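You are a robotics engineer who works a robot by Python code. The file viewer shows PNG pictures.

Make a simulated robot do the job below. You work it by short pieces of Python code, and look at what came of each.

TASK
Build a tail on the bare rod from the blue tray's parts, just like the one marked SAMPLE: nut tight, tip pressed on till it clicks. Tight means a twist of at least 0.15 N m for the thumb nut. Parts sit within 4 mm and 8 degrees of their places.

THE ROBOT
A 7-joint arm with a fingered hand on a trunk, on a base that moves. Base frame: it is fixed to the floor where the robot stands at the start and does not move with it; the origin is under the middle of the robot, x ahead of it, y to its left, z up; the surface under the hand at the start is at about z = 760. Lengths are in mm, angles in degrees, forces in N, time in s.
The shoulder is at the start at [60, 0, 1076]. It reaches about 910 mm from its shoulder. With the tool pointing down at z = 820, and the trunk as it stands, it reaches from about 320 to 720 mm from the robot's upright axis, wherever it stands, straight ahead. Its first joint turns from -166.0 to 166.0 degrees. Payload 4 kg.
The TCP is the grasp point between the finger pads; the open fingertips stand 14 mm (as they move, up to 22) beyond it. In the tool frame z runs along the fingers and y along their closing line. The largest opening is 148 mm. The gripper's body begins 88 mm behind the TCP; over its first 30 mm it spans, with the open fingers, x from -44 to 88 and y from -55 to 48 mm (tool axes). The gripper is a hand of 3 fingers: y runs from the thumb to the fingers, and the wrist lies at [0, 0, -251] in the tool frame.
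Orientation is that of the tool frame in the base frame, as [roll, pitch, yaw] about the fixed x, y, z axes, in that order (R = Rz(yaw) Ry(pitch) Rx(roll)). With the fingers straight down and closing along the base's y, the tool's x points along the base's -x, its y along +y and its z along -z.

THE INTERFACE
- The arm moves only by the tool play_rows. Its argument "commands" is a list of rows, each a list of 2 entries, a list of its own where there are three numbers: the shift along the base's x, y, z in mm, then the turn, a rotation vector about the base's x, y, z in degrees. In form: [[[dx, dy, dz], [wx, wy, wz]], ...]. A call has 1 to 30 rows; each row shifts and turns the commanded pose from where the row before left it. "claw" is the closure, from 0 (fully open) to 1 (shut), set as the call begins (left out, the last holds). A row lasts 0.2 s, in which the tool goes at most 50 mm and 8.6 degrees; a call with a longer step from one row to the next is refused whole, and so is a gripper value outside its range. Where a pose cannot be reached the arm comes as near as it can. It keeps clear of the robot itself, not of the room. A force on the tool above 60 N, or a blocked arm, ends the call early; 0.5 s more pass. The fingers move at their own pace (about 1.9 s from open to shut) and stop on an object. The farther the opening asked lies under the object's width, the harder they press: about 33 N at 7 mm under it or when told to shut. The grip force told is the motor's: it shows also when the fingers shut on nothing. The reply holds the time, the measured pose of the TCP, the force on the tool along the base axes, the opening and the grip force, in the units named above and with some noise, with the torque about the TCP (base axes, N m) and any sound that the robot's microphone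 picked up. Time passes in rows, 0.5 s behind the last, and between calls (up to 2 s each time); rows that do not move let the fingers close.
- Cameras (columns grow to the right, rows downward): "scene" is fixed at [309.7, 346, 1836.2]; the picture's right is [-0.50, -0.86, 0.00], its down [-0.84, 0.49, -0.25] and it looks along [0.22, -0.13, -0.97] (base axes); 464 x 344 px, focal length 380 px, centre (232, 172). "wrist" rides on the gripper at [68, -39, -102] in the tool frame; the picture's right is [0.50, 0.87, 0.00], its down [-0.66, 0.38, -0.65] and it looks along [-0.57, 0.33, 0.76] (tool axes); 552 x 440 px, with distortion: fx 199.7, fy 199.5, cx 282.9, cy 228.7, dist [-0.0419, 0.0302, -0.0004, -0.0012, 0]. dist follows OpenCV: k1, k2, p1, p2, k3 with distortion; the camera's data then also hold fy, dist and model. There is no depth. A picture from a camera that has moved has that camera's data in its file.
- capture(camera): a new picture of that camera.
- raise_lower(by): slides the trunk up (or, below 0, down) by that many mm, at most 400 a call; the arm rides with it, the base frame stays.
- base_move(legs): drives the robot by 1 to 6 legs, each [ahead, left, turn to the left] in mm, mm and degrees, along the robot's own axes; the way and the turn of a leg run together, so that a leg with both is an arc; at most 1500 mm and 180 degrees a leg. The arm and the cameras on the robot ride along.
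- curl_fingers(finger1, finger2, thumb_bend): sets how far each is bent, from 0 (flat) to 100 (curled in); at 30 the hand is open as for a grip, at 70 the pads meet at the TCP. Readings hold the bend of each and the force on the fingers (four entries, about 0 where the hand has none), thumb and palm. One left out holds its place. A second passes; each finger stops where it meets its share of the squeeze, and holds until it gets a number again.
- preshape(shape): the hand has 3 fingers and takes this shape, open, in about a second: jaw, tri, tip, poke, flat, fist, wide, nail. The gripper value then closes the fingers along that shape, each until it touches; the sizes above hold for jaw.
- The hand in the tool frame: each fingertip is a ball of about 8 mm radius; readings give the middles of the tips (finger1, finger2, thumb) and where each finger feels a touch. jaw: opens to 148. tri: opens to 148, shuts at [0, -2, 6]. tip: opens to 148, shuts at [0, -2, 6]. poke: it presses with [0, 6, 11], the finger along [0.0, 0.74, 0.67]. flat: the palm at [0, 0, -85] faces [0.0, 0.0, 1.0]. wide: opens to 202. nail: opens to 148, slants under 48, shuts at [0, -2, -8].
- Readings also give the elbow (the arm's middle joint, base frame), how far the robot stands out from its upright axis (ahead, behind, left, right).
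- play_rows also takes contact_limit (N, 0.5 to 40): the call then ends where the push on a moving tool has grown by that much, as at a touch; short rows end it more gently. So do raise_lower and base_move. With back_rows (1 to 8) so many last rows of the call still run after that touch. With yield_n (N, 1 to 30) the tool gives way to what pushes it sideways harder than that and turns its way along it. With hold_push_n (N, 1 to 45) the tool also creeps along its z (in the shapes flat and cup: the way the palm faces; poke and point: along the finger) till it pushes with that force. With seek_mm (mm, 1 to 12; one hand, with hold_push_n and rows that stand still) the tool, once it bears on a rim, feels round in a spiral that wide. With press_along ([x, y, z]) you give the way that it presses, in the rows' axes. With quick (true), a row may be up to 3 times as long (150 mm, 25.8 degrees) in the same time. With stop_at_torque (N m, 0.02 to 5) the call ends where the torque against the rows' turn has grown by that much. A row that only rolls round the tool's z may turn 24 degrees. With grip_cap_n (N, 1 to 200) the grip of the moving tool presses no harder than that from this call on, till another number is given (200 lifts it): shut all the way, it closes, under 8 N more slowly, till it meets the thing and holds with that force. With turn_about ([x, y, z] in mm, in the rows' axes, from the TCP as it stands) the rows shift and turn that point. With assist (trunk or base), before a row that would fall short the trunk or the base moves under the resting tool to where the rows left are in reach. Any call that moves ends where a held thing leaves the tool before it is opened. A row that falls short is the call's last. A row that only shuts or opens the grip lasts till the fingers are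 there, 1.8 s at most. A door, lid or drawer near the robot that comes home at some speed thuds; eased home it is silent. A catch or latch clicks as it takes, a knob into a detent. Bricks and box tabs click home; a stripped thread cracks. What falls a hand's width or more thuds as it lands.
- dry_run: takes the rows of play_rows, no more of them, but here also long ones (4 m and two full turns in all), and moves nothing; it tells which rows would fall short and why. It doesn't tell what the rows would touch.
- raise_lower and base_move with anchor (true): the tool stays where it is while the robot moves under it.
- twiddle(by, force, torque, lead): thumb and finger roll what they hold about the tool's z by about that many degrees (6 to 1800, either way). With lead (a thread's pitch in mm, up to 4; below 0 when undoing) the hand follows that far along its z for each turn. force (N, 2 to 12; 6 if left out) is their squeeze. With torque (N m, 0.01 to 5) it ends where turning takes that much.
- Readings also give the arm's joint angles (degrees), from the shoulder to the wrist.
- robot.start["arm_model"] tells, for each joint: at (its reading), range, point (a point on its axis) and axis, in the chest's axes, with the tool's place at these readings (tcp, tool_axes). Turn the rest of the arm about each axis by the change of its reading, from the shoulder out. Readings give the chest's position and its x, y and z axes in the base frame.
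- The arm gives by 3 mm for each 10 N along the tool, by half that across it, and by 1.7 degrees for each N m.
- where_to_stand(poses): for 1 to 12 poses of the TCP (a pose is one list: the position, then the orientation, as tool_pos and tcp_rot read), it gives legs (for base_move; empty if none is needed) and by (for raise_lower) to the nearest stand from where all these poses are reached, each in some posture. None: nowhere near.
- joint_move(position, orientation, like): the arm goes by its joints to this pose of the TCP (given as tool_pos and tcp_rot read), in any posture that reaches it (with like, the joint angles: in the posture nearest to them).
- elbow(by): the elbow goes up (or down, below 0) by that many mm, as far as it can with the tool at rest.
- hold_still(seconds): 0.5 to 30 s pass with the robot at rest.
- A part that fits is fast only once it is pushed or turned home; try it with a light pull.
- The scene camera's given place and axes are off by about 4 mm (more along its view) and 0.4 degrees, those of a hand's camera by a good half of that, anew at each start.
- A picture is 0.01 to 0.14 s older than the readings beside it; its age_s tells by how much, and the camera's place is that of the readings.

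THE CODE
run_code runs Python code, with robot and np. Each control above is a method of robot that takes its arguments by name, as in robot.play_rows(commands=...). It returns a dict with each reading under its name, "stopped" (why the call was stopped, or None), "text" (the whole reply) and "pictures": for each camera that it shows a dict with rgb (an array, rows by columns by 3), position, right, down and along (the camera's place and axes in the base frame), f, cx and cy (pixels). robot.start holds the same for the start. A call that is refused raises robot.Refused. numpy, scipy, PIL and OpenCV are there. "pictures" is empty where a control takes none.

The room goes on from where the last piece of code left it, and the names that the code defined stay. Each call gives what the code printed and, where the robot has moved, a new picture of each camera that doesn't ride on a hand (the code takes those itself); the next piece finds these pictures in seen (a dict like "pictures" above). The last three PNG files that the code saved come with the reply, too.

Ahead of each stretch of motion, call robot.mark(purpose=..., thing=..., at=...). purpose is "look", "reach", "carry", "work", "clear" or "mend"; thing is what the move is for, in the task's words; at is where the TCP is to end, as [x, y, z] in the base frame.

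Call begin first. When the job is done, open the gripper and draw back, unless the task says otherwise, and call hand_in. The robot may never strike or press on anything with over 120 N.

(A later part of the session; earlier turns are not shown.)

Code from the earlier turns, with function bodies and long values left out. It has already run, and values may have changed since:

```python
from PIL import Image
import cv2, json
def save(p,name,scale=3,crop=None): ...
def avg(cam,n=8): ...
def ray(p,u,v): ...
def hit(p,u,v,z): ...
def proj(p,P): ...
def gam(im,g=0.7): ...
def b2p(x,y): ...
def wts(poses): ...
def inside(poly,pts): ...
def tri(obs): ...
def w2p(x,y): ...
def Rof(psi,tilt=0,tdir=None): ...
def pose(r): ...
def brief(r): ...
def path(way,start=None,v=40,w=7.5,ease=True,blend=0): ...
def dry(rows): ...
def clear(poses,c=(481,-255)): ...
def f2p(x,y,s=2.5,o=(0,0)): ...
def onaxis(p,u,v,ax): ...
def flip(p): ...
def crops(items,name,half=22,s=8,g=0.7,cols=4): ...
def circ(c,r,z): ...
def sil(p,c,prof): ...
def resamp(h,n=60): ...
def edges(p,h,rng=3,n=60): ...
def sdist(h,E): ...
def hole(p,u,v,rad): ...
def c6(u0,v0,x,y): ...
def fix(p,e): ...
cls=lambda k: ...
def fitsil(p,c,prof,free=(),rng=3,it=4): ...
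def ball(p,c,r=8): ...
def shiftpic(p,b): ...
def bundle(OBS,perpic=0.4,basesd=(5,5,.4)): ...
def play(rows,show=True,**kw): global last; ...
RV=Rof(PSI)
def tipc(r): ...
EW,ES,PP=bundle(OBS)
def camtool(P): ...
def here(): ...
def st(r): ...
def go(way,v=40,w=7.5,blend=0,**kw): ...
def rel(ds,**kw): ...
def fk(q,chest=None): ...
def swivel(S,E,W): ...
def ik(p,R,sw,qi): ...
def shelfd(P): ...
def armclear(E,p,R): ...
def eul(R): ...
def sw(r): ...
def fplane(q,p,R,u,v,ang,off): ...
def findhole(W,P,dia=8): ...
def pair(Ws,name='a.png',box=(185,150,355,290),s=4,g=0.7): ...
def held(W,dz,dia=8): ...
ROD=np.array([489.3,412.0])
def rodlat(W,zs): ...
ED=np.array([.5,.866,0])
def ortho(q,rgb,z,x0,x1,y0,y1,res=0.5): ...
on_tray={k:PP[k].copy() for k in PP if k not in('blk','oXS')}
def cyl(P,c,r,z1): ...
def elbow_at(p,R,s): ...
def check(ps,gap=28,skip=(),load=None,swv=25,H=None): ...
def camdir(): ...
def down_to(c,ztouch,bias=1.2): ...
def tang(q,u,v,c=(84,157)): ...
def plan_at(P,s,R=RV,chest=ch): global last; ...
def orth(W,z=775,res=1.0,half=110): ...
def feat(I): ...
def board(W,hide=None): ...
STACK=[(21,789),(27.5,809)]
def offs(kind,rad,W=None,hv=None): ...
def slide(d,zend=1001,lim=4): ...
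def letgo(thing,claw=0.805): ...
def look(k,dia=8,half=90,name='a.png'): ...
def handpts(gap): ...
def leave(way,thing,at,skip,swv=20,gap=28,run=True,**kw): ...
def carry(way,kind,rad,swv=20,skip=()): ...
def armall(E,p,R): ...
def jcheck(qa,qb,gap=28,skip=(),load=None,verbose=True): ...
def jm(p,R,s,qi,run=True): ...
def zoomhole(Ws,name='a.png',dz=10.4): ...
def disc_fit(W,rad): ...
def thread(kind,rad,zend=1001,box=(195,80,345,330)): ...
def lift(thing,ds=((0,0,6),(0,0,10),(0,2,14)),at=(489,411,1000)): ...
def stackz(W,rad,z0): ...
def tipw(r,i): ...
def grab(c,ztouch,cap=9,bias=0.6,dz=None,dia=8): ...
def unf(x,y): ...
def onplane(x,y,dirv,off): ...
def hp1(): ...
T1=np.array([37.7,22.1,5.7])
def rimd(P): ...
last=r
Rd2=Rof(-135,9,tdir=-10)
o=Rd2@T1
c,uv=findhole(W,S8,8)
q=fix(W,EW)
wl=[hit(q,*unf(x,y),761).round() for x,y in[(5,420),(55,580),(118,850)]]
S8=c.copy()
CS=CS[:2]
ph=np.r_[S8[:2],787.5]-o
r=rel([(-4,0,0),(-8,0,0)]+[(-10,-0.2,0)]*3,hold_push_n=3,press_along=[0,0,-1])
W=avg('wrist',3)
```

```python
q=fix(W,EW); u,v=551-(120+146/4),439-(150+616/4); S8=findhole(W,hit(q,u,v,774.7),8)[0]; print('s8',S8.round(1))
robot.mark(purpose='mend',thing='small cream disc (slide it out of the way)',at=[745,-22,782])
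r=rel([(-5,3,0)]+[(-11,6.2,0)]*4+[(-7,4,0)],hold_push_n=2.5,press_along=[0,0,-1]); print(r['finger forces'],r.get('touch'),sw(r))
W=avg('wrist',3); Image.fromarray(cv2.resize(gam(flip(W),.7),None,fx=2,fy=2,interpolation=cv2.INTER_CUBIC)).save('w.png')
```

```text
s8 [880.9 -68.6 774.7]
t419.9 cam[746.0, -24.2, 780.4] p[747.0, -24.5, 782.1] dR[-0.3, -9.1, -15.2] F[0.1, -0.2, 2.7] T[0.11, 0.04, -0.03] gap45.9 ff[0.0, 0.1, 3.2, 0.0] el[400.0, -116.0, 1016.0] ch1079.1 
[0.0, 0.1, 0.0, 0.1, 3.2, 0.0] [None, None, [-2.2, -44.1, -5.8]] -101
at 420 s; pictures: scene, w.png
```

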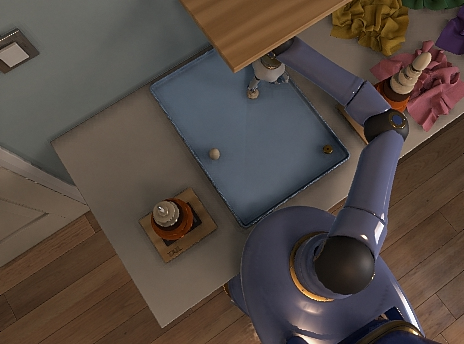

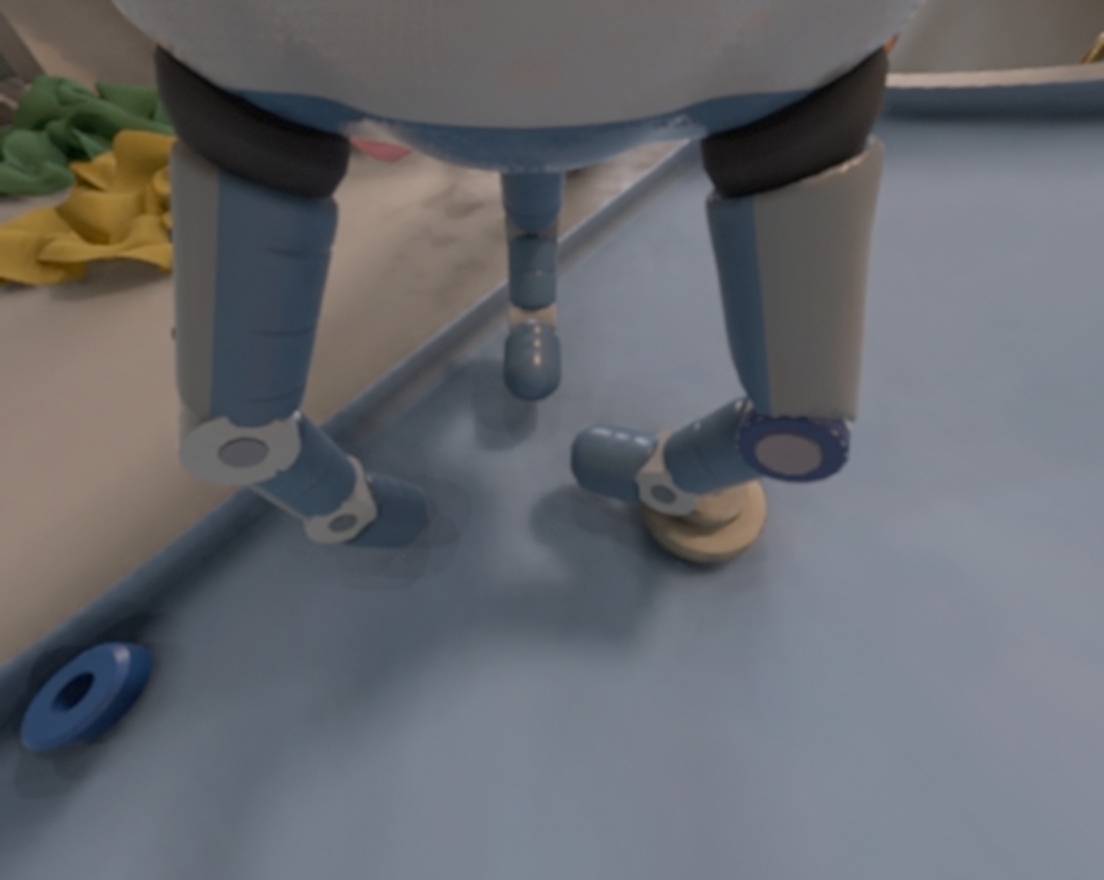

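```python
robot.mark(purpose='reach',thing='last spacer',at=[838,-57,781])
ph=np.r_[S8[:2]+[-1.5,-0.5],787.5]-o; p,_=here()
r=go([(p+[0,0,6.5],Rd2),(p+[30,-14,7],Rd2),(ph,Rd2)],v=35); print(sw(r),armall(r['elbow'],*here()),tipw(r,0).round(1))
d=np.r_[S8[:2]+[-1.5,-0.5],0]-tipw(r,0)
r=rel([(d[0]*.6,d[1]*.6,-2.5)]+[(0,0,-2.5)]*3,contact_limit=2); print(r['finger forces'],r.get('touch'),tipw(r,0).round(1))
W=avg('wrist',3); pair([W],box=(120,150,400,330),s=4)
```

```text
t421.4 cam[840.1, -55.7, 786.4] p[839.1, -56.1, 786.9] dR[-0.3, -8.8, -15.0] F[0.2, -0.4, 0.3] T[-0.02, -0.01, 0.0] gap46.3 ff[0.1, 0.1, 0.1, 0.0] el[476.0, -49.0, 1040.0] ch1081.3 
-101 {'shelf': np.float64(16.0), 'sample': 114, 'rod': 294} [883.9 -68.6 787.4]
t422.7 cam[836.9, -57.2, 782.3] p[835.4, -57.4, 781.3] dR[-0.6, -9.2, -15.2] F[-0.2, -1.2, 2.4] T[-0.06, -0.07, -0.04] gap46.4 ff[1.9, 0.0, 0.0, 0.1] el[470.0, -55.0, 1036.0] ch1081.3 stopped in row 4: the force on the tool changed by as much as was asked; the commanded pose now lies on the row's line, as far along as the tool got
[1.9, 0.0, 0.1, 0.0, 0.0, 0.1] [[38.4, 26.2, 15.0], None, None] [881.5 -68.1 783.2]
at 423 s; pictures: scene, a.png
```

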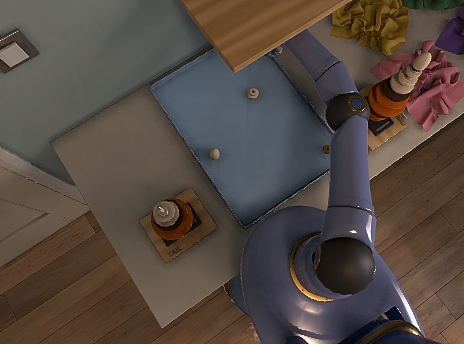

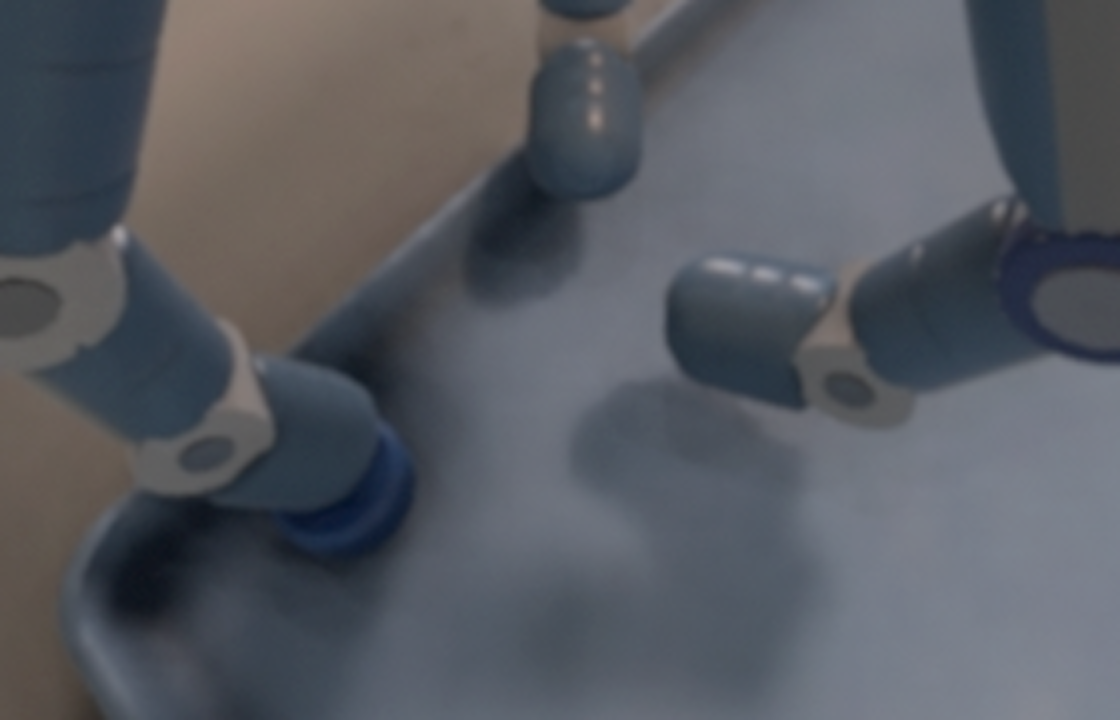

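```python
robot.mark(purpose='work',thing='last spacer (slide it out of the corner)',at=[770,-28,782])
r=rel([(-4,2,0),(-8,3.6,0)]+[(-10,4.5,0)]*5+[(-5,2,0)],hold_push_n=3,press_along=[0,0,-1]); print(r['finger forces'],r.get('touch'),tipw(r,0).round(1),sw(r))
W=avg('wrist',3); pair([W],box=(120,150,400,330),s=4)
```

```text
t424.9 cam[768.7, -27.1, 774.7] p[768.4, -25.8, 775.2] dR[-0.5, -9.2, -15.2] F[1.0, 0.1, 0.5] T[-0.02, 0.0, -0.01] gap46.4 ff[0.0, 0.0, 0.1, 0.0] el[417.0, -105.0, 1025.0] ch1081.3 
[0.0, 0.0, 0.0, 0.1, 0.1, 0.0] None [813.  -38.9 776.4] -98
at 425 s; pictures: scene, a.png
```

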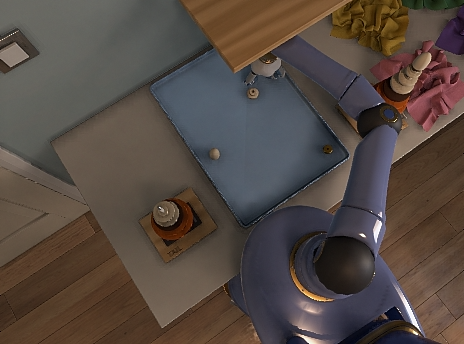

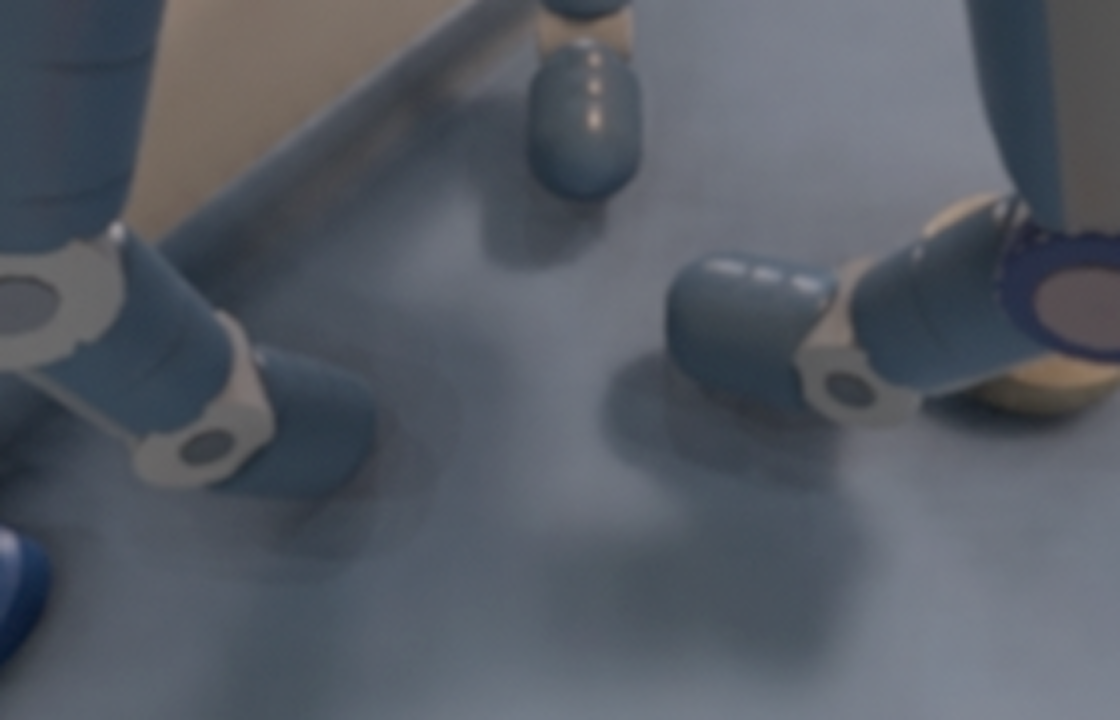

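```python
Image.fromarray(cv2.resize(gam(flip(W),.7),None,fx=2,fy=2,interpolation=cv2.INTER_CUBIC)).save('w.png')
q=fix(W,EW); u,v=551-(120-60/4),439-(150+610/4); c,uv=findhole(W,hit(q,u,v,774.7),8); print(c.round(1)); crops([(W,*uv,[uv])],'a.png',half=50,s=6,cols=1)
```

```text
[866.  -61.9 774.7]
at 425 s; pictures: w.png, a.png
```

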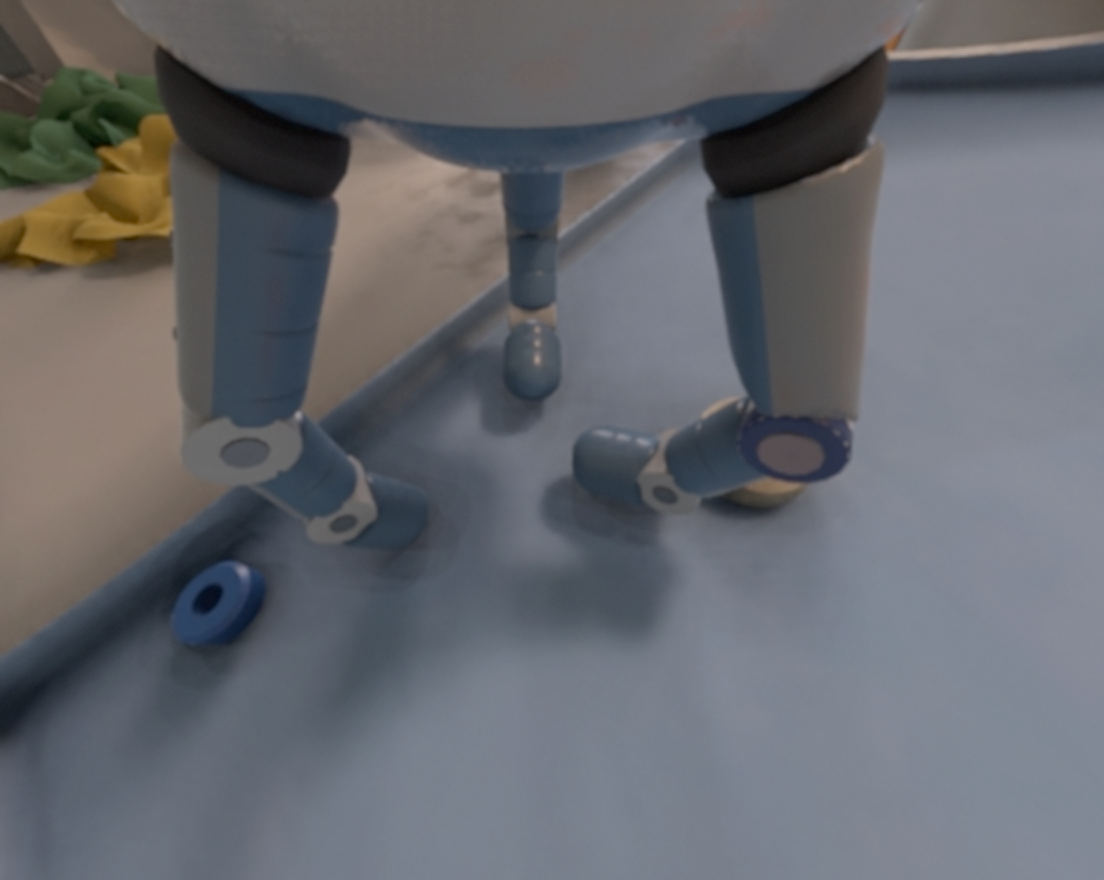

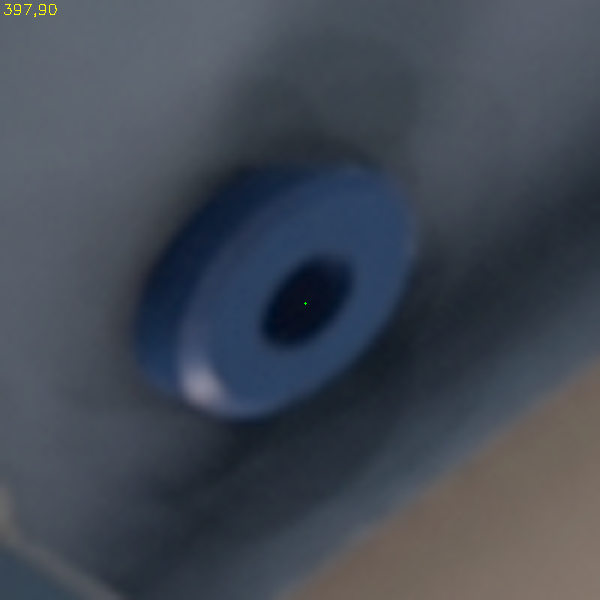

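```python
S8=c.copy()
def tp(tip,psi,z,tl=9,td=-40):
    R_=Rof(psi,tl,tdir=td); p_=np.r_[tip,0]-R_@T1; p_[2]=z; return p_,R_
e=lambda a:np.array([np.cos(np.radians(a)),np.sin(np.radians(a))])
tip0=S8[:2]+23*e(-17); ph,Rd3=tp(tip0,-137,787.5); print(tip0,ph,armall(elbow_at(ph,Rd3,-98)[0],ph,Rd3),elbow_at(ph,Rd3,-98)[1])
robot.mark(purpose='mend',thing='last spacer (hook a finger behind it)',at=[round(ph[0]),round(ph[1]),776])
p,_=here(); r=go([(p+[6,-2,12],Rd2),(ph,Rd3)],v=30); print(sw(r),armall(r['elbow'],*here()),tipw(r,0).round(1))
W=avg('wrist',3); c,uv=findhole(W,S8,8); print(c.round(1)); pair([W],box=(120,150,400,330),s=4)
```

```text
[887.97351397 -68.65892832] [845.9657219  -55.35207435 787.5       ] {'shelf': np.float64(13.0), 'sample': 134, 'rod': 288} 636.6170949209534
t426.5 cam[844.5, -54.5, 788.4] p[845.5, -53.9, 787.3] dR[-4.6, -7.3, -16.6] F[1.0, -0.7, -0.5] T[0.04, -0.01, 0.0] gap46.4 ff[0.0, 0.0, 0.0, 0.1] el[492.0, -22.0, 1048.0] ch1079.9 
-96 {'shelf': np.float64(11.0), 'sample': 141, 'rod': 285} [888.4 -67.5 789. ]
[865.8 -61.8 774.7]
at 426 s; pictures: scene, a.png
```

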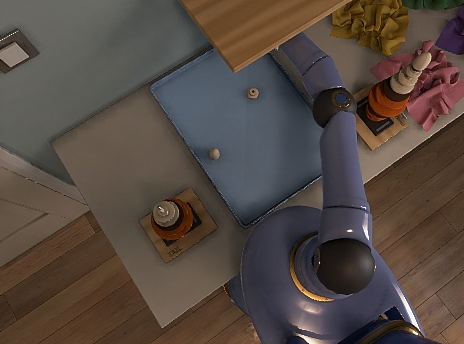

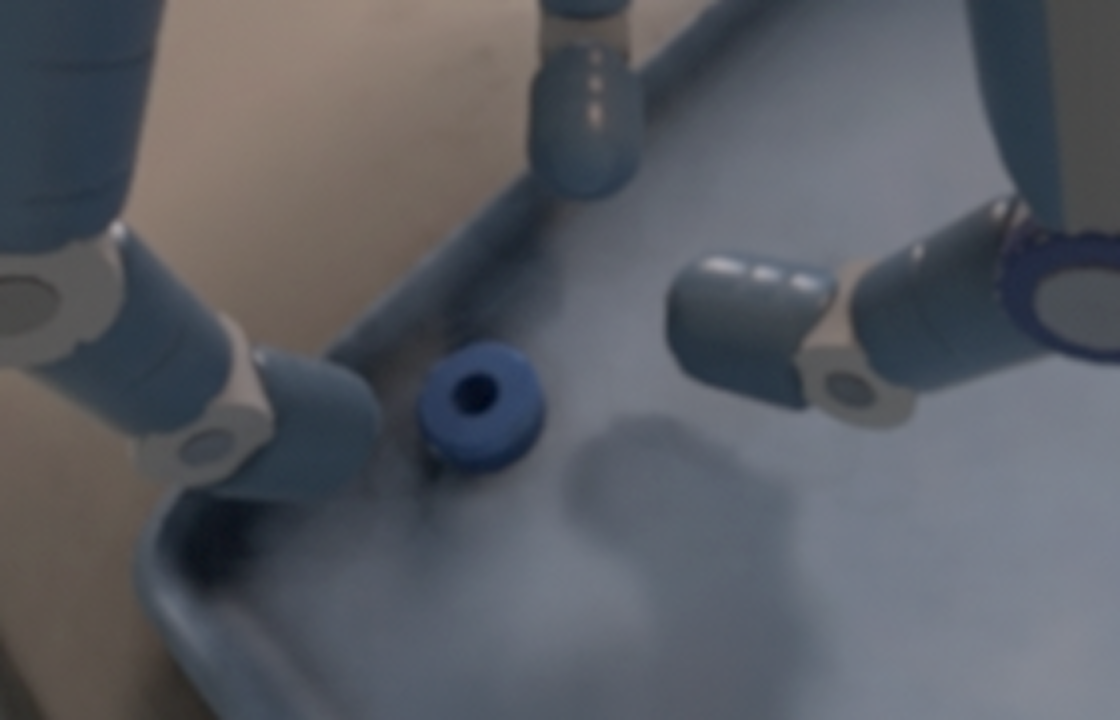

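```python
r=rel([(0,0,-4),(0,0,-4),(0,0,-4)],contact_limit=2); print(r.get('touch'),tipw(r,0).round(1))
assert not r['stopped']
robot.mark(purpose='work',thing='last spacer (slide it out of the corner)',at=[795,-28,776])
tip1=tip0-26*e(-19); p1,R1=tp(tip1,-141,775.5)
r=go([(p1,R1)],v=7); print(r.get('touch'),tipw(r,0).round(1))
W=avg('wrist',3); t=tipw(r,0); c,uv=findhole(W,np.r_[t[:2]-19*e(-21),774.7],8); print(c.round(1),'along',(c-t)[:2]@e(-21),'lat',(c-t)[:2]@e(69)); pair([W],box=(120,150,400,330),s=4)
```

```text
t427.5 cam[845.8, -54.4, 775.8] p[846.6, -53.2, 776.4] dR[-4.7, -7.2, -16.6] F[1.2, -0.5, 0.1] T[-0.01, -0.01, 0.0] gap46.4 ff[0.1, 0.0, 0.1, 0.0] el[494.0, -23.0, 1042.0] ch1079.9 
None [889.7 -67.5 776.4]
t428.9 cam[822.1, -44.9, 775.6] p[821.0, -44.3, 775.8] dR[-4.8, -8.2, -20.7] F[-0.1, 0.2, 0.1] T[-0.03, 0.02, 0.01] gap46.4 ff[0.0, 0.0, 0.0, 0.0] el[469.0, -59.0, 1040.0] ch1079.9 
None [865.  -61.1 777.1]
[845.7 -59.3 774.7] along -18.641362773901264 lat -5.2374343849797915
at 429 s; pictures: scene, a.png
```

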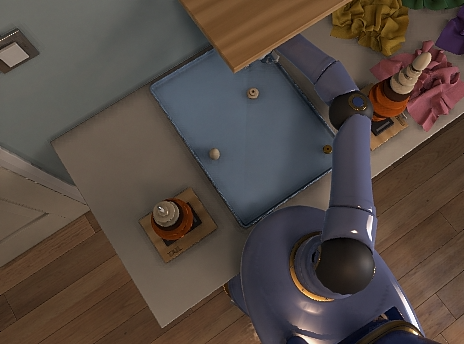

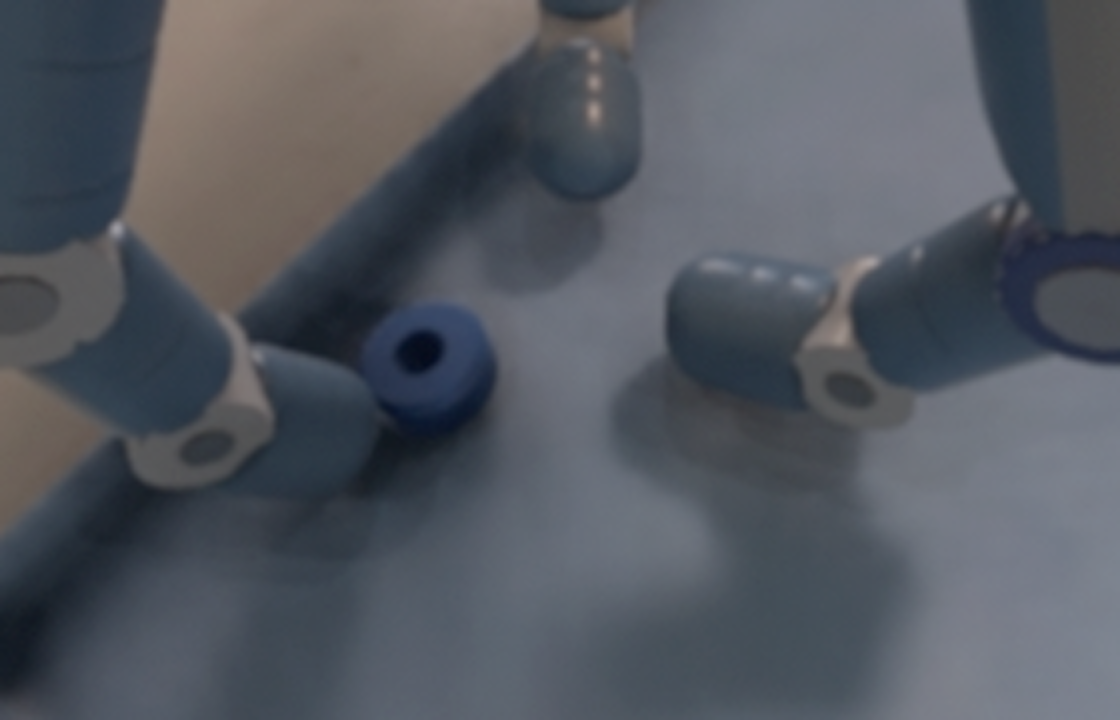

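```python
S8=c.copy(); t=tipw(r,0)[:2]
ta=S8[:2]+21.5*e(-20); tb=S8[:2]+20.5*e(-34); tc=S8[:2]+0*e(-33)+(19-17)*e(-33)
r=go([tp(ta,-147,775),tp(tb,-153,774.5),tp(tc,-153,774.5)],v=7); print(r.get('touch'),tipw(r,0).round(1),r['finger forces'])
W=avg('wrist',3); t=tipw(r,0); c,uv=findhole(W,np.r_[t[:2]-19*e(-33),774.7],8); print(c.round(1),'along',(c-t)[:2]@e(-33),'lat',(c-t)[:2]@e(57)); pair([W],box=(120,150,400,330),s=4)
```

```text
t430.5 cam[811.5, -36.0, 775.7] p[812.5, -37.0, 775.0] dR[-3.6, -8.1, -33.1] F[-0.4, 0.5, 0.2] T[0.03, 0.0, 0.0] gap46.4 ff[0.0, 0.0, 0.1, 0.0] el[463.0, -63.0, 1035.0] ch1078.2 
None [849.9 -61.  777.1] [0.0, 0.0, 0.0, 0.0, 0.1, 0.0]
[833.6 -50.  774.7] along -19.69898171368013 lat 0.3127096149470867
at 430 s; pictures: scene, a.png
```

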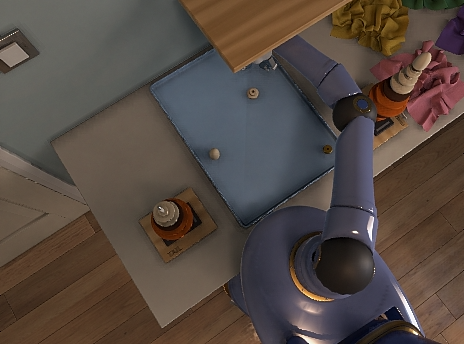

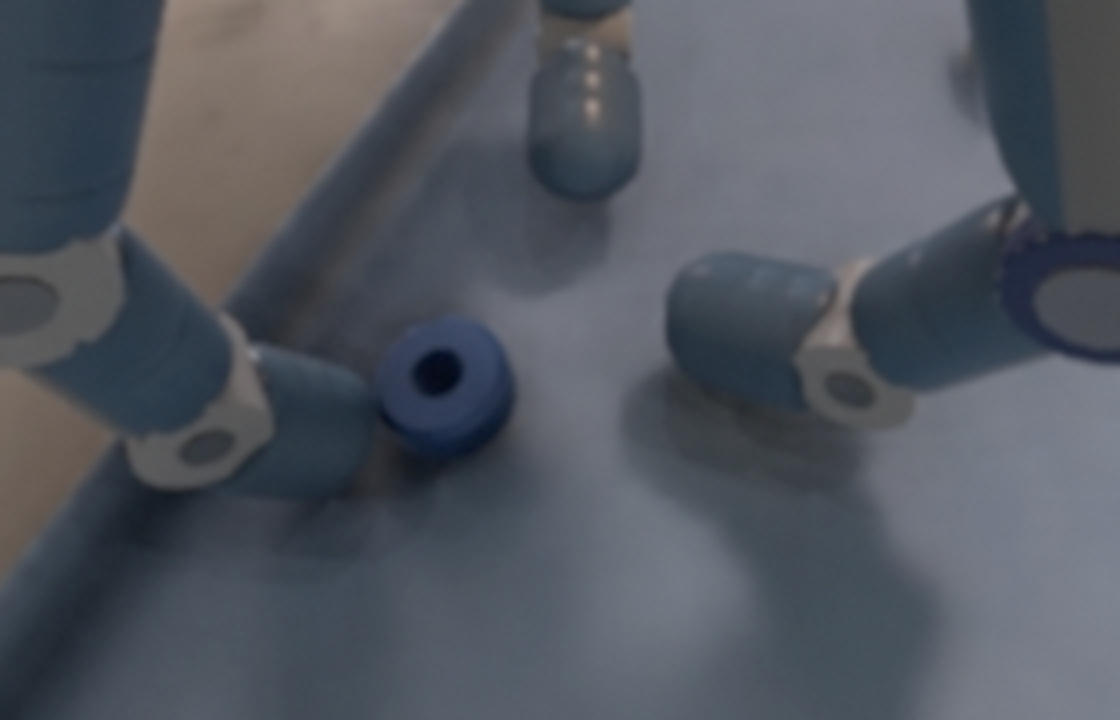

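```python
S8=c.copy(); t=tipw(r,0)[:2]
r=go([tp(t-27*e(-33),-153,775)],v=8); W=avg('wrist',3); t=tipw(r,0); c,uv=findhole(W,np.r_[t[:2]-19*e(-33),774.7],8); print(c.round(1),'along',(c-t)[:2]@e(-33),'lat',(c-t)[:2]@e(57))
on_tray['s8']=c.copy(); Rg=Rof(-145)
pg=np.r_[c[:2],785]; E,L=elbow_at(pg,Rg,sw(r)); print(sw(r),L,armall(E,pg,Rg))
assert L<648 and np.linalg.norm(c[:2]-[812,-36])<10
robot.mark(purpose='reach',thing='last spacer',at=[round(c[0]),round(c[1]),764])
p,R=here(); r=go([(p+np.r_[5*e(-33),11],R)],v=8)
r=go([(pg,Rg)],v=8,w=2.5,claw=0.805); print(r['shape'],r['fingertips'],sw(r),armall(r['elbow'],*here()))
c,W=look('s8')
```

```text
t431.8 cam[789.8, -20.9, 774.7] p[790.2, -20.2, 775.0] dR[-3.7, -8.7, -33.1] F[0.3, 0.1, 0.6] T[0.02, -0.02, 0.0] gap46.4 ff[0.0, 0.0, 0.0, 0.0] el[448.0, -81.0, 1033.0] ch1078.2 
[813.  -33.5 774.7] along -19.51644801508984 lat 1.9896267342256417
-96 636.3544090678291 {'shelf': np.float64(12.0), 'sample': 132, 'rod': 289}
t432.7 cam[793.1, -25.5, 785.8] p[793.5, -24.8, 785.3] dR[-3.7, -8.7, -33.0] F[-0.7, 0.1, 0.1] T[0.0, 0.02, 0.02] gap46.4 ff[0.0, 0.0, 0.0, 0.0] el[446.0, -79.0, 1034.0] ch1080.9 
t434.5 cam[814.1, -33.4, 783.8] p[814.3, -31.8, 783.2] dR[0.3, 0.4, -25.0] F[0.4, 0.6, -0.4] T[-0.01, 0.03, -0.02] gap28.6 ff[0.0, 0.0, 0.0, 0.0] el[491.0, -30.0, 1044.0] ch1080.9 
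nail [[18.4, 11.6, -7.9], [-19.2, 10.5, -8.4], [0.4, -23.7, -8.3]] -97 {'shelf': np.float64(14.0), 'sample': 133, 'rod': 287}
s8 [812.8 -33.6 774.7] hand [814.1 -33.4 783.8]
at 434 s; pictures: scene, a.png
```

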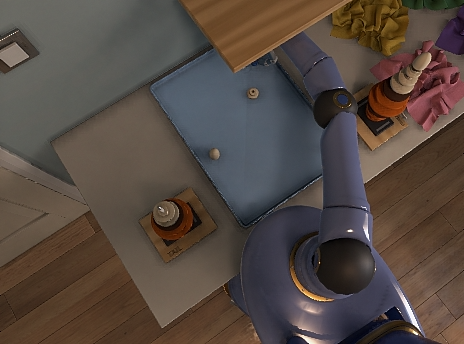

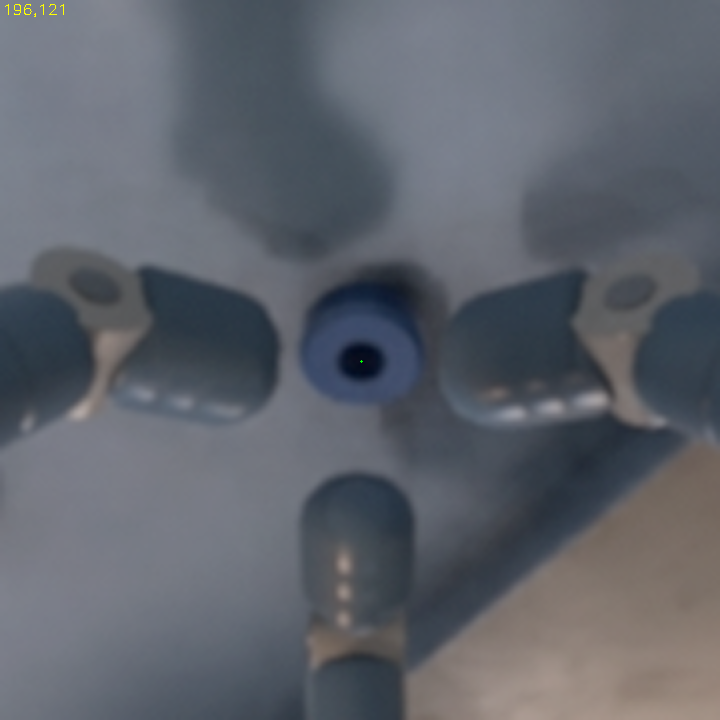

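```python
r=grab(c,763.5); W=avg('wrist',3); print(held(W,12.3).round(1)); pair([Wg,W])
```

```text
t436.6 cam[814.2, -32.9, 763.6] p[814.0, -31.7, 764.2] dR[0.3, 0.4, -24.9] F[0.0, 0.7, 1.4] T[0.01, 0.01, -0.01] gap28.6 ff[0.6, 0.1, 0.3, 0.0] el[489.0, -28.0, 1036.0] ch1080.8 stopped in row 8: the force on the tool changed by as much as was asked; the commanded pose now lies on the row's line, as far along as the tool got
  off centre [ 0.3 -1.1  0. ]
t437.9 cam[812.8, -30.5, 762.5] p[813.3, -29.4, 762.6] dR[0.2, 0.4, -25.0] F[-1.0, 0.1, 0.0] T[0.02, -0.03, -0.06] gap19.6 ff[5.8, 6.3, 6.3, 0.0] el[488.0, -29.0, 1039.0] ch1080.8 mean force: [-0.08, -0.13, 0.29]
(array([ 0.46472419, -0.60421764, -9.3       ]), np.float64(16.43031699905517)) [[8.8, 4.9, -8.5], [-10.1, 3.3, -8.1], [-0.6, -10.9, -7.8]]
[-2.8  0.5 12.3]
at 438 s; pictures: scene, a.png
```

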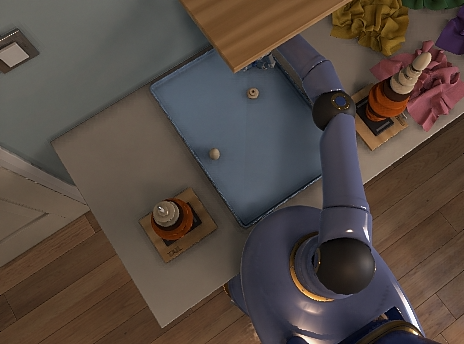

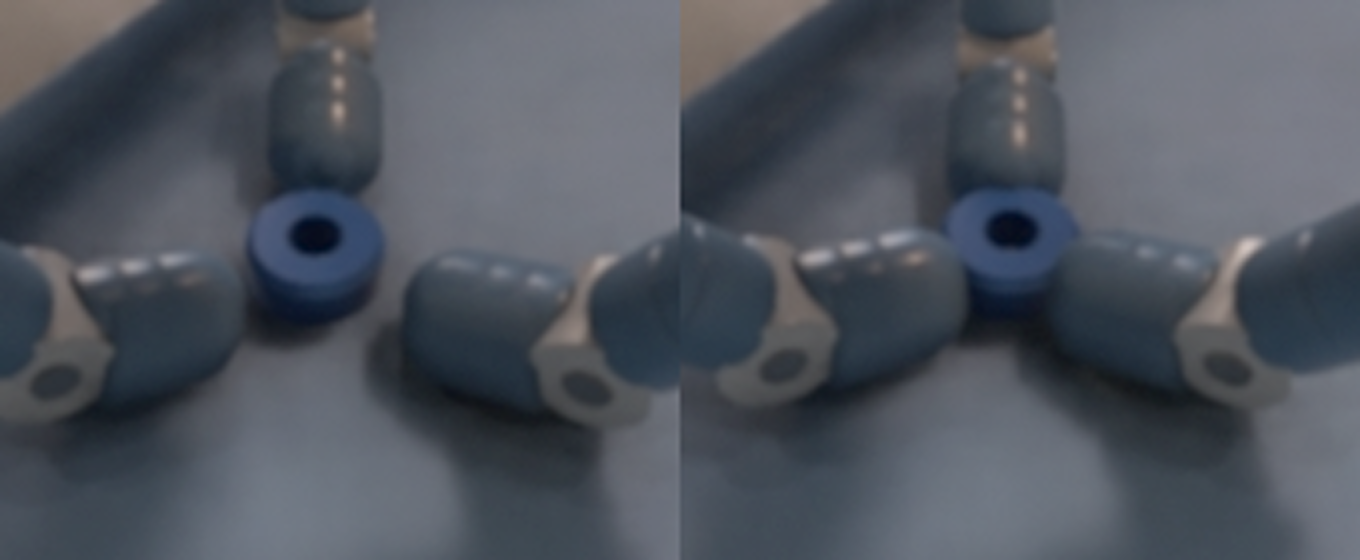

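```python
on_tray.pop('s8'); S=avg('scene',3)
on_tray['cS']=np.array([722,25,784.7])
lift('last spacer',ds=((0,0,6),(-3,0,8),(-10,0,8)),at=(489,411,1023))
rows,ps=path([([700,-20,789],Rof(-132)),([592,25,794],RV)],start=here(),blend=.9); print(check(ps,gap=19,swv=-97))
r=play(rows,grip_cap_n=12); print(sw(r),armall(r['elbow'],*here()))
r=carry([([550,70,860],RV),([510,320,1108],RV)],'sp',11,swv=-80); print(sw(r))
d,hv,W=offs('sp',11); print(hv); pair([W],box=(195,80,345,330),s=4)
```

```text
t438.9 cam[799.8, -31.9, 784.4] p[800.8, -30.2, 784.3] dR[0.1, 0.3, -25.1] F[-0.4, -1.3, 0.8] T[0.02, 0.01, 0.01] gap19.1 ff[5.5, 6.5, 6.8, 0.0] el[478.0, -50.0, 1047.0] ch1080.8 
{'shelf': 11, 'reach': 38, 'cS': 10}
t440.7 cam[592.8, 25.7, 794.4] p[593.9, 27.6, 794.6] dR[-0.0, -0.1, -0.1] F[0.1, -0.7, 0.5] T[0.02, 0.0, 0.0] gap18.2 ff[7.5, 9.2, 9.6, 0.0] el[325.0, -158.0, 1030.0] ch1080.8 
-97 {'shelf': np.float64(41.0), 'sample': 84, 'rod': 300}
16 {'rod': 12}
t444.3 cam[489.7, 409.3, 1085.1] p[489.3, 410.3, 1085.6] dR[0.0, -0.1, -0.1] F[-0.2, -0.5, 0.2] T[-0.03, -0.01, 0.02] gap18.1 ff[7.1, 9.0, 10.0, 0.0] el[441.0, 90.0, 1318.0] ch1080.4 
-59
  hole off the rod: side -0.7 depth -3.7 (z 1085.1)
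[-2.64559107  0.03119177 12.3       ]
at 444 s; pictures: scene, a.png
```

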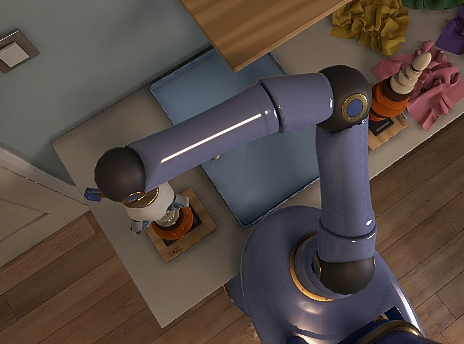

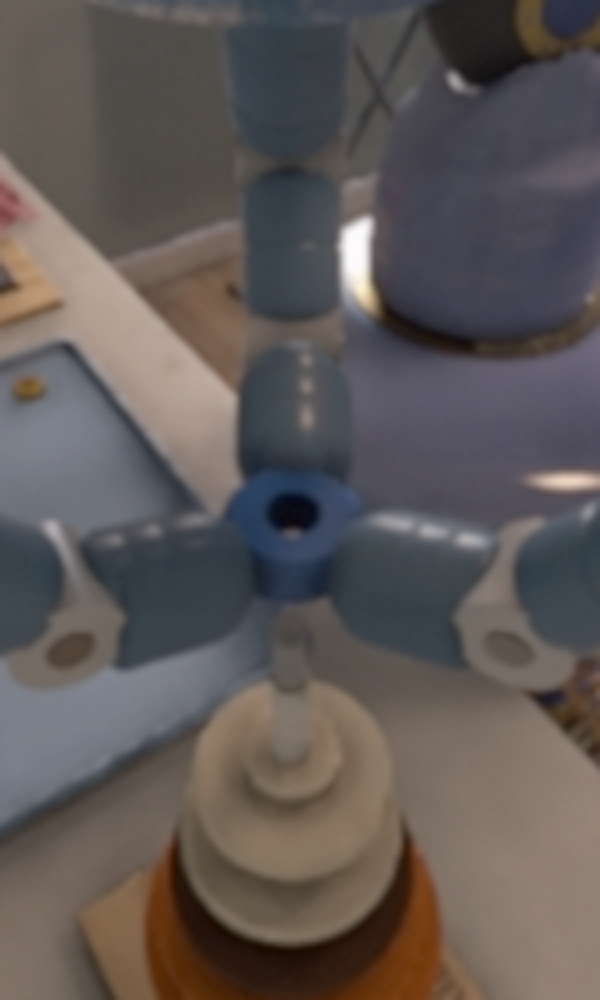

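```python
ok=thread('sp',11,zend=1025); print(ok,here()[0])
```

```text
hole off the rod: side -0.7 depth -3.7 (z 1085.1)
t444.9 cam[491.2, 415.5, 1081.0] p[492.4, 414.7, 1081.0] dR[0.1, 0.1, -0.2] F[0.3, -0.4, -0.7] T[0.01, 0.0, -0.01] gap18.1 ff[7.1, 9.0, 10.1, 0.0] el[442.0, 92.0, 1318.0] ch1080.4 
  hole off the rod: side -0.6 depth 2.2 (z 1081.0)
t447.9 cam[492.2, 411.4, 1025.0] p[492.7, 411.6, 1024.1] dR[0.1, 0.0, -0.1] F[-0.5, -0.2, -0.8] T[0.01, 0.01, 0.03] gap18.0 ff[9.1, 9.9, 8.8, 0.1] el[453.0, 89.0, 1308.0] ch1080.4 
  hole off the rod: side 0.3 depth -0.1 (z 1025.0)
True [ 492.22548429  411.35179875 1024.95907772]
at 448 s; pictures: scene, a.png
```

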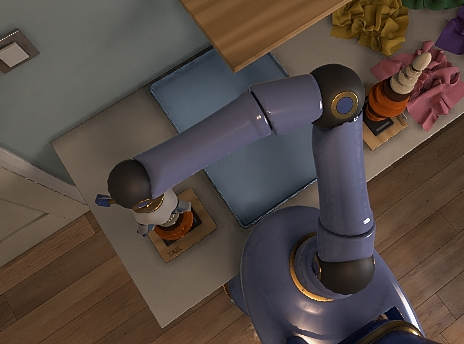

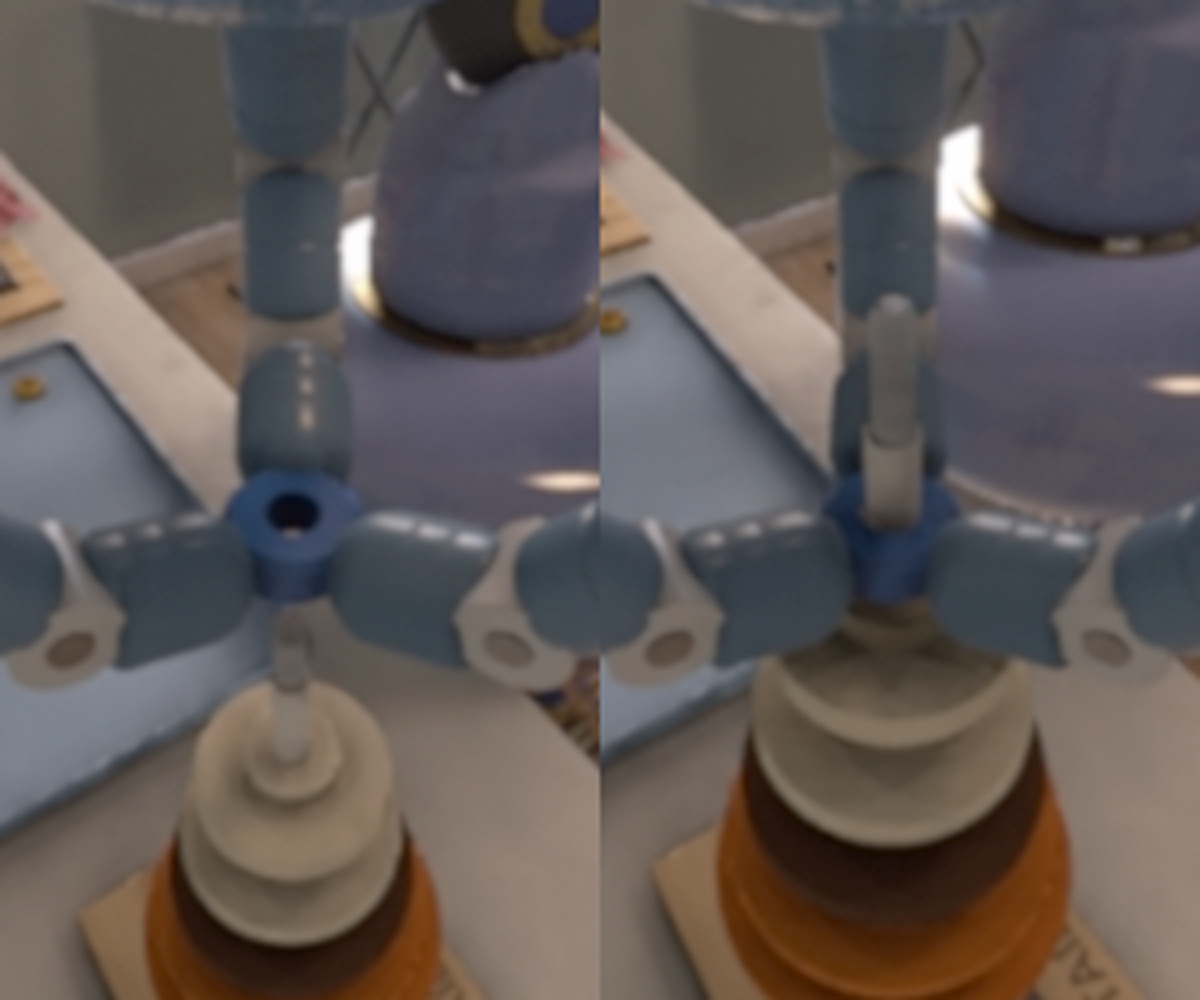

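```python
r=rel([(0,0,-2)]*3,contact_limit=2)
W=letgo('last spacer'); print(here()[0]); Wst=avg('wrist',10); pair([Wst],box=(235,135,301,245),s=10)
q=fix(Wst,EW)
for z in(1024,1034,1044,1054,1060,1066,1073,1076): 
    uv=proj(q,[np.r_[ROD,z],np.r_[ROD+3.7*ED[:2],z]]); print(z,((551-uv[:,0]-235+.5)*10).round(),((439-uv[:,1]-135+.5)*10).round())
```

```text
t449.3 cam[492.1, 410.1, 1020.4] p[491.6, 411.8, 1019.3] dR[0.1, 0.1, 0.0] F[-0.1, 0.5, 0.1] T[0.02, 0.0, 0.0] gap18.0 ff[8.8, 10.0, 9.4, 0.0] el[451.0, 92.0, 1306.0] ch1080.4 stopped in row 3: the force on the tool changed by as much as was asked; the commanded pose now lies on the row's line, as far along as the tool got
t450.7 cam[492.2, 410.2, 1020.2] p[491.8, 411.8, 1019.2] dR[0.1, 0.1, 0.0] F[0.4, 0.5, -0.5] T[0.03, 0.02, 0.01] gap28.5 ff[0.0, 0.0, 0.1, 0.1] el[451.0, 92.0, 1306.0] ch1080.4 mean force: [-0.2, 0.24, 0.45]
[ 492.16597051  410.21269466 1020.21129136]
1024 [350. 350.] [833. 879.]
1034 [351. 351.] [728. 775.]
1044 [353. 353.] [609. 657.]
1054 [354. 355.] [473. 521.]
1060 [356. 356.] [381. 429.]
1066 [357. 358.] [281. 328.]
1073 [359. 360.] [152. 198.]
1076 [360. 361.] [ 92. 138.]
at 451 s; pictures: scene, a.png
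```

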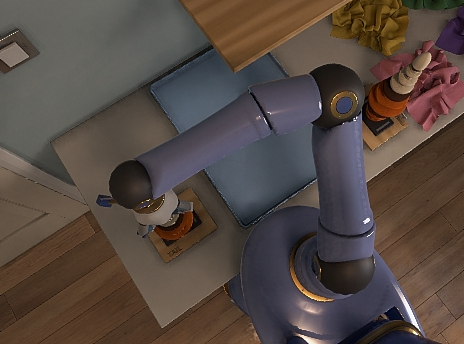

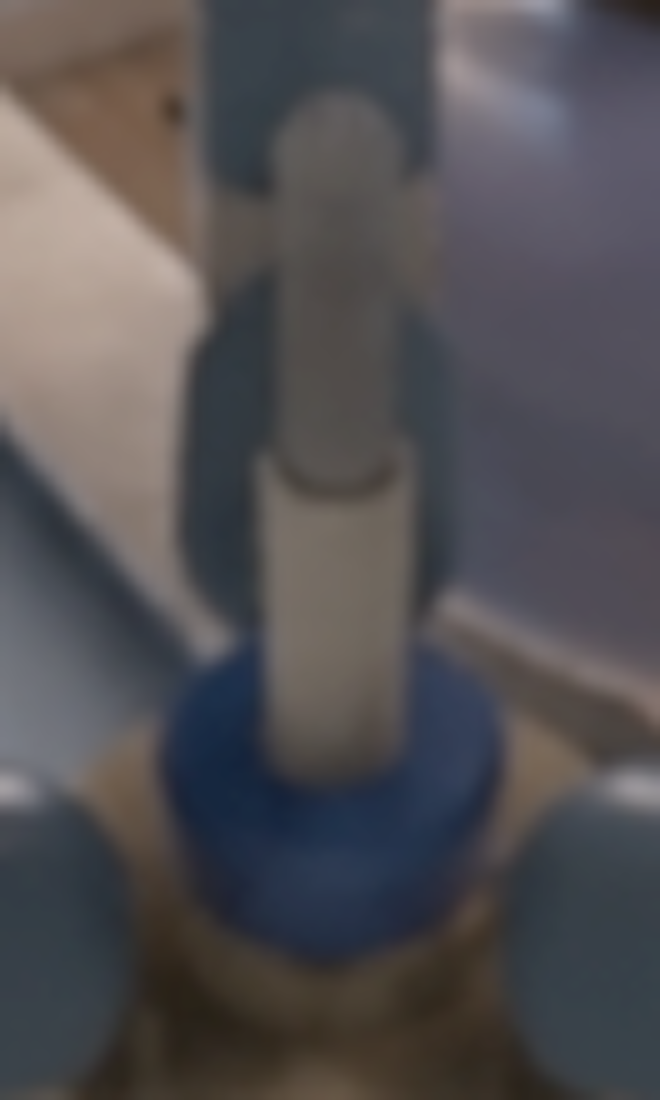

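```python
STACK.append((11,1034))
S=avg('scene',6); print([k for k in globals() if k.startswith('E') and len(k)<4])
try: qs=fix(S,ES)
except Exception as ex: print(ex); qs=S
u,v=proj(qs,[722,25,784.7])[0]; print(u,v); u,v=hole(S,u,v,2.5); c=hit(qs,u,v,784.7); print(c.round(1)); crops([(S,u,v,[(u,v)])],'a.png',half=20,s=12,cols=1)
leave([([505,335,1108],RV),([520,270,1050],RV)],'small cream disc',[722,25,764],skip=(),swv=-58,gap=43,run=False)
qa,_=ik(np.array([520,270,1050.]),RV,-56,np.array(last['joint angles'])); qb,_=ik(np.array([600,28,793.]),RV,-112,np.array([70,100,90,110,-100,90,110.])); print(qa.round(),qb.round()); jcheck(qa,qb,gap=43)
```

```text
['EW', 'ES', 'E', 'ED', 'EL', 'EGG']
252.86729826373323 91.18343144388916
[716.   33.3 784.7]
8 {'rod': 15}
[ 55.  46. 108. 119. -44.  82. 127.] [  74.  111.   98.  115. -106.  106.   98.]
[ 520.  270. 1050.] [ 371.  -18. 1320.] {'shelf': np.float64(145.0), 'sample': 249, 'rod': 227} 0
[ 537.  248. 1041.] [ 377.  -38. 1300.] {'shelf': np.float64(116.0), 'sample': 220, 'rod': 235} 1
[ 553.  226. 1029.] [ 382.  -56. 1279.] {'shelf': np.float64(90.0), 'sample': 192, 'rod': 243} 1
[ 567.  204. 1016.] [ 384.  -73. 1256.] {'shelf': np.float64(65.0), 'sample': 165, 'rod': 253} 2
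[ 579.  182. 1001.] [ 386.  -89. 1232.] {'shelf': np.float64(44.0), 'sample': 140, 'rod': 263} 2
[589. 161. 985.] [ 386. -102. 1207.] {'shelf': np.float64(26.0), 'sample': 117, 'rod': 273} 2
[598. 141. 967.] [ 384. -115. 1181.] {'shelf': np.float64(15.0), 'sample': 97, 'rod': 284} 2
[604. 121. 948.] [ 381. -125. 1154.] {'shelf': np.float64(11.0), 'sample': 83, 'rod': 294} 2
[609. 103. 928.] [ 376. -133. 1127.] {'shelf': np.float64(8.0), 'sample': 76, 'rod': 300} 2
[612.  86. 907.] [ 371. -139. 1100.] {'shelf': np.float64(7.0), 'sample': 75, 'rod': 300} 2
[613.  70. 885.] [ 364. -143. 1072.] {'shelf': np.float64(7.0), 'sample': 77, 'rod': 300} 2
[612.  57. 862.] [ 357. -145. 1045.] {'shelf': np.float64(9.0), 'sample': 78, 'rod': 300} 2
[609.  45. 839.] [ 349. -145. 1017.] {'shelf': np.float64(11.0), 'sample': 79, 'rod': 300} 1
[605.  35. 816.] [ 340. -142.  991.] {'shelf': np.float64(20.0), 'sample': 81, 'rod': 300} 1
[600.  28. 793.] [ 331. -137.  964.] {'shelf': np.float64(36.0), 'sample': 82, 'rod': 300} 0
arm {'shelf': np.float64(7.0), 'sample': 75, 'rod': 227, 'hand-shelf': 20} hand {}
at 451 s; pictures: a.png
```

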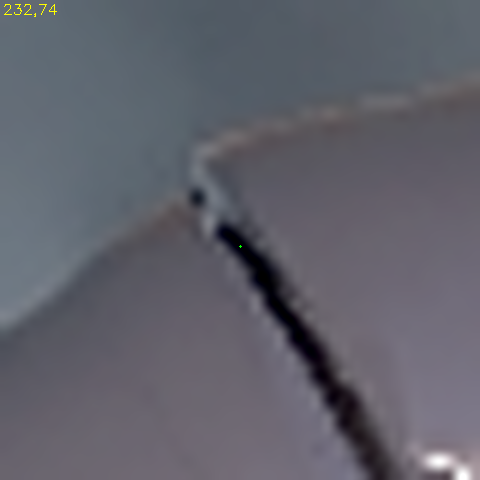

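```python
leave([([500,335,1108],RV),([500,270,1040],RV)],'small cream disc',[720,25,764],skip=(),swv=-58,gap=43,run=False)
qa,_=ik(np.array([500,270,1040.]),RV,-56,np.array(last['joint angles'])); qb,_=ik(np.array([578,32,795.]),RV,-112,np.array([70,100,90,110,-100,90,110.])); jcheck(qa,qb,gap=43,verbose=False)
leave([([500,335,1108],RV),([500,270,1040],RV)],'small cream disc',[720,25,764],skip=(),swv=-58,gap=43,claw=0.705)
print(last['fingertips'])
jm([578,32,795],RV,-112,[70,100,90,110,-100,90,110],run=False)
```

```text
8 {'rod': 15}
arm {'shelf': np.float64(29.0), 'sample': 80, 'rod': 217, 'hand-shelf': 41} hand {}
8 {'rod': 15}
t452.9 cam[499.6, 269.3, 1036.2] p[500.7, 270.7, 1037.3] dR[0.2, 0.0, 0.0] F[-0.1, 0.5, -0.3] T[0.04, -0.01, 0.02] gap46.7 ff[0.1, 0.1, 0.0, 0.0] el[398.0, -43.0, 1283.0] ch1080.2 
swivel -66 shelf 158.0
[[26.0, 15.3, -7.6], [-26.5, 15.1, -7.9], [0.2, -30.1, -8.8]]
arm {'shelf': np.float64(27.0), 'sample': 73, 'rod': 215, 'hand-shelf': 41} hand {}
at 453 s; pictures: scene
```

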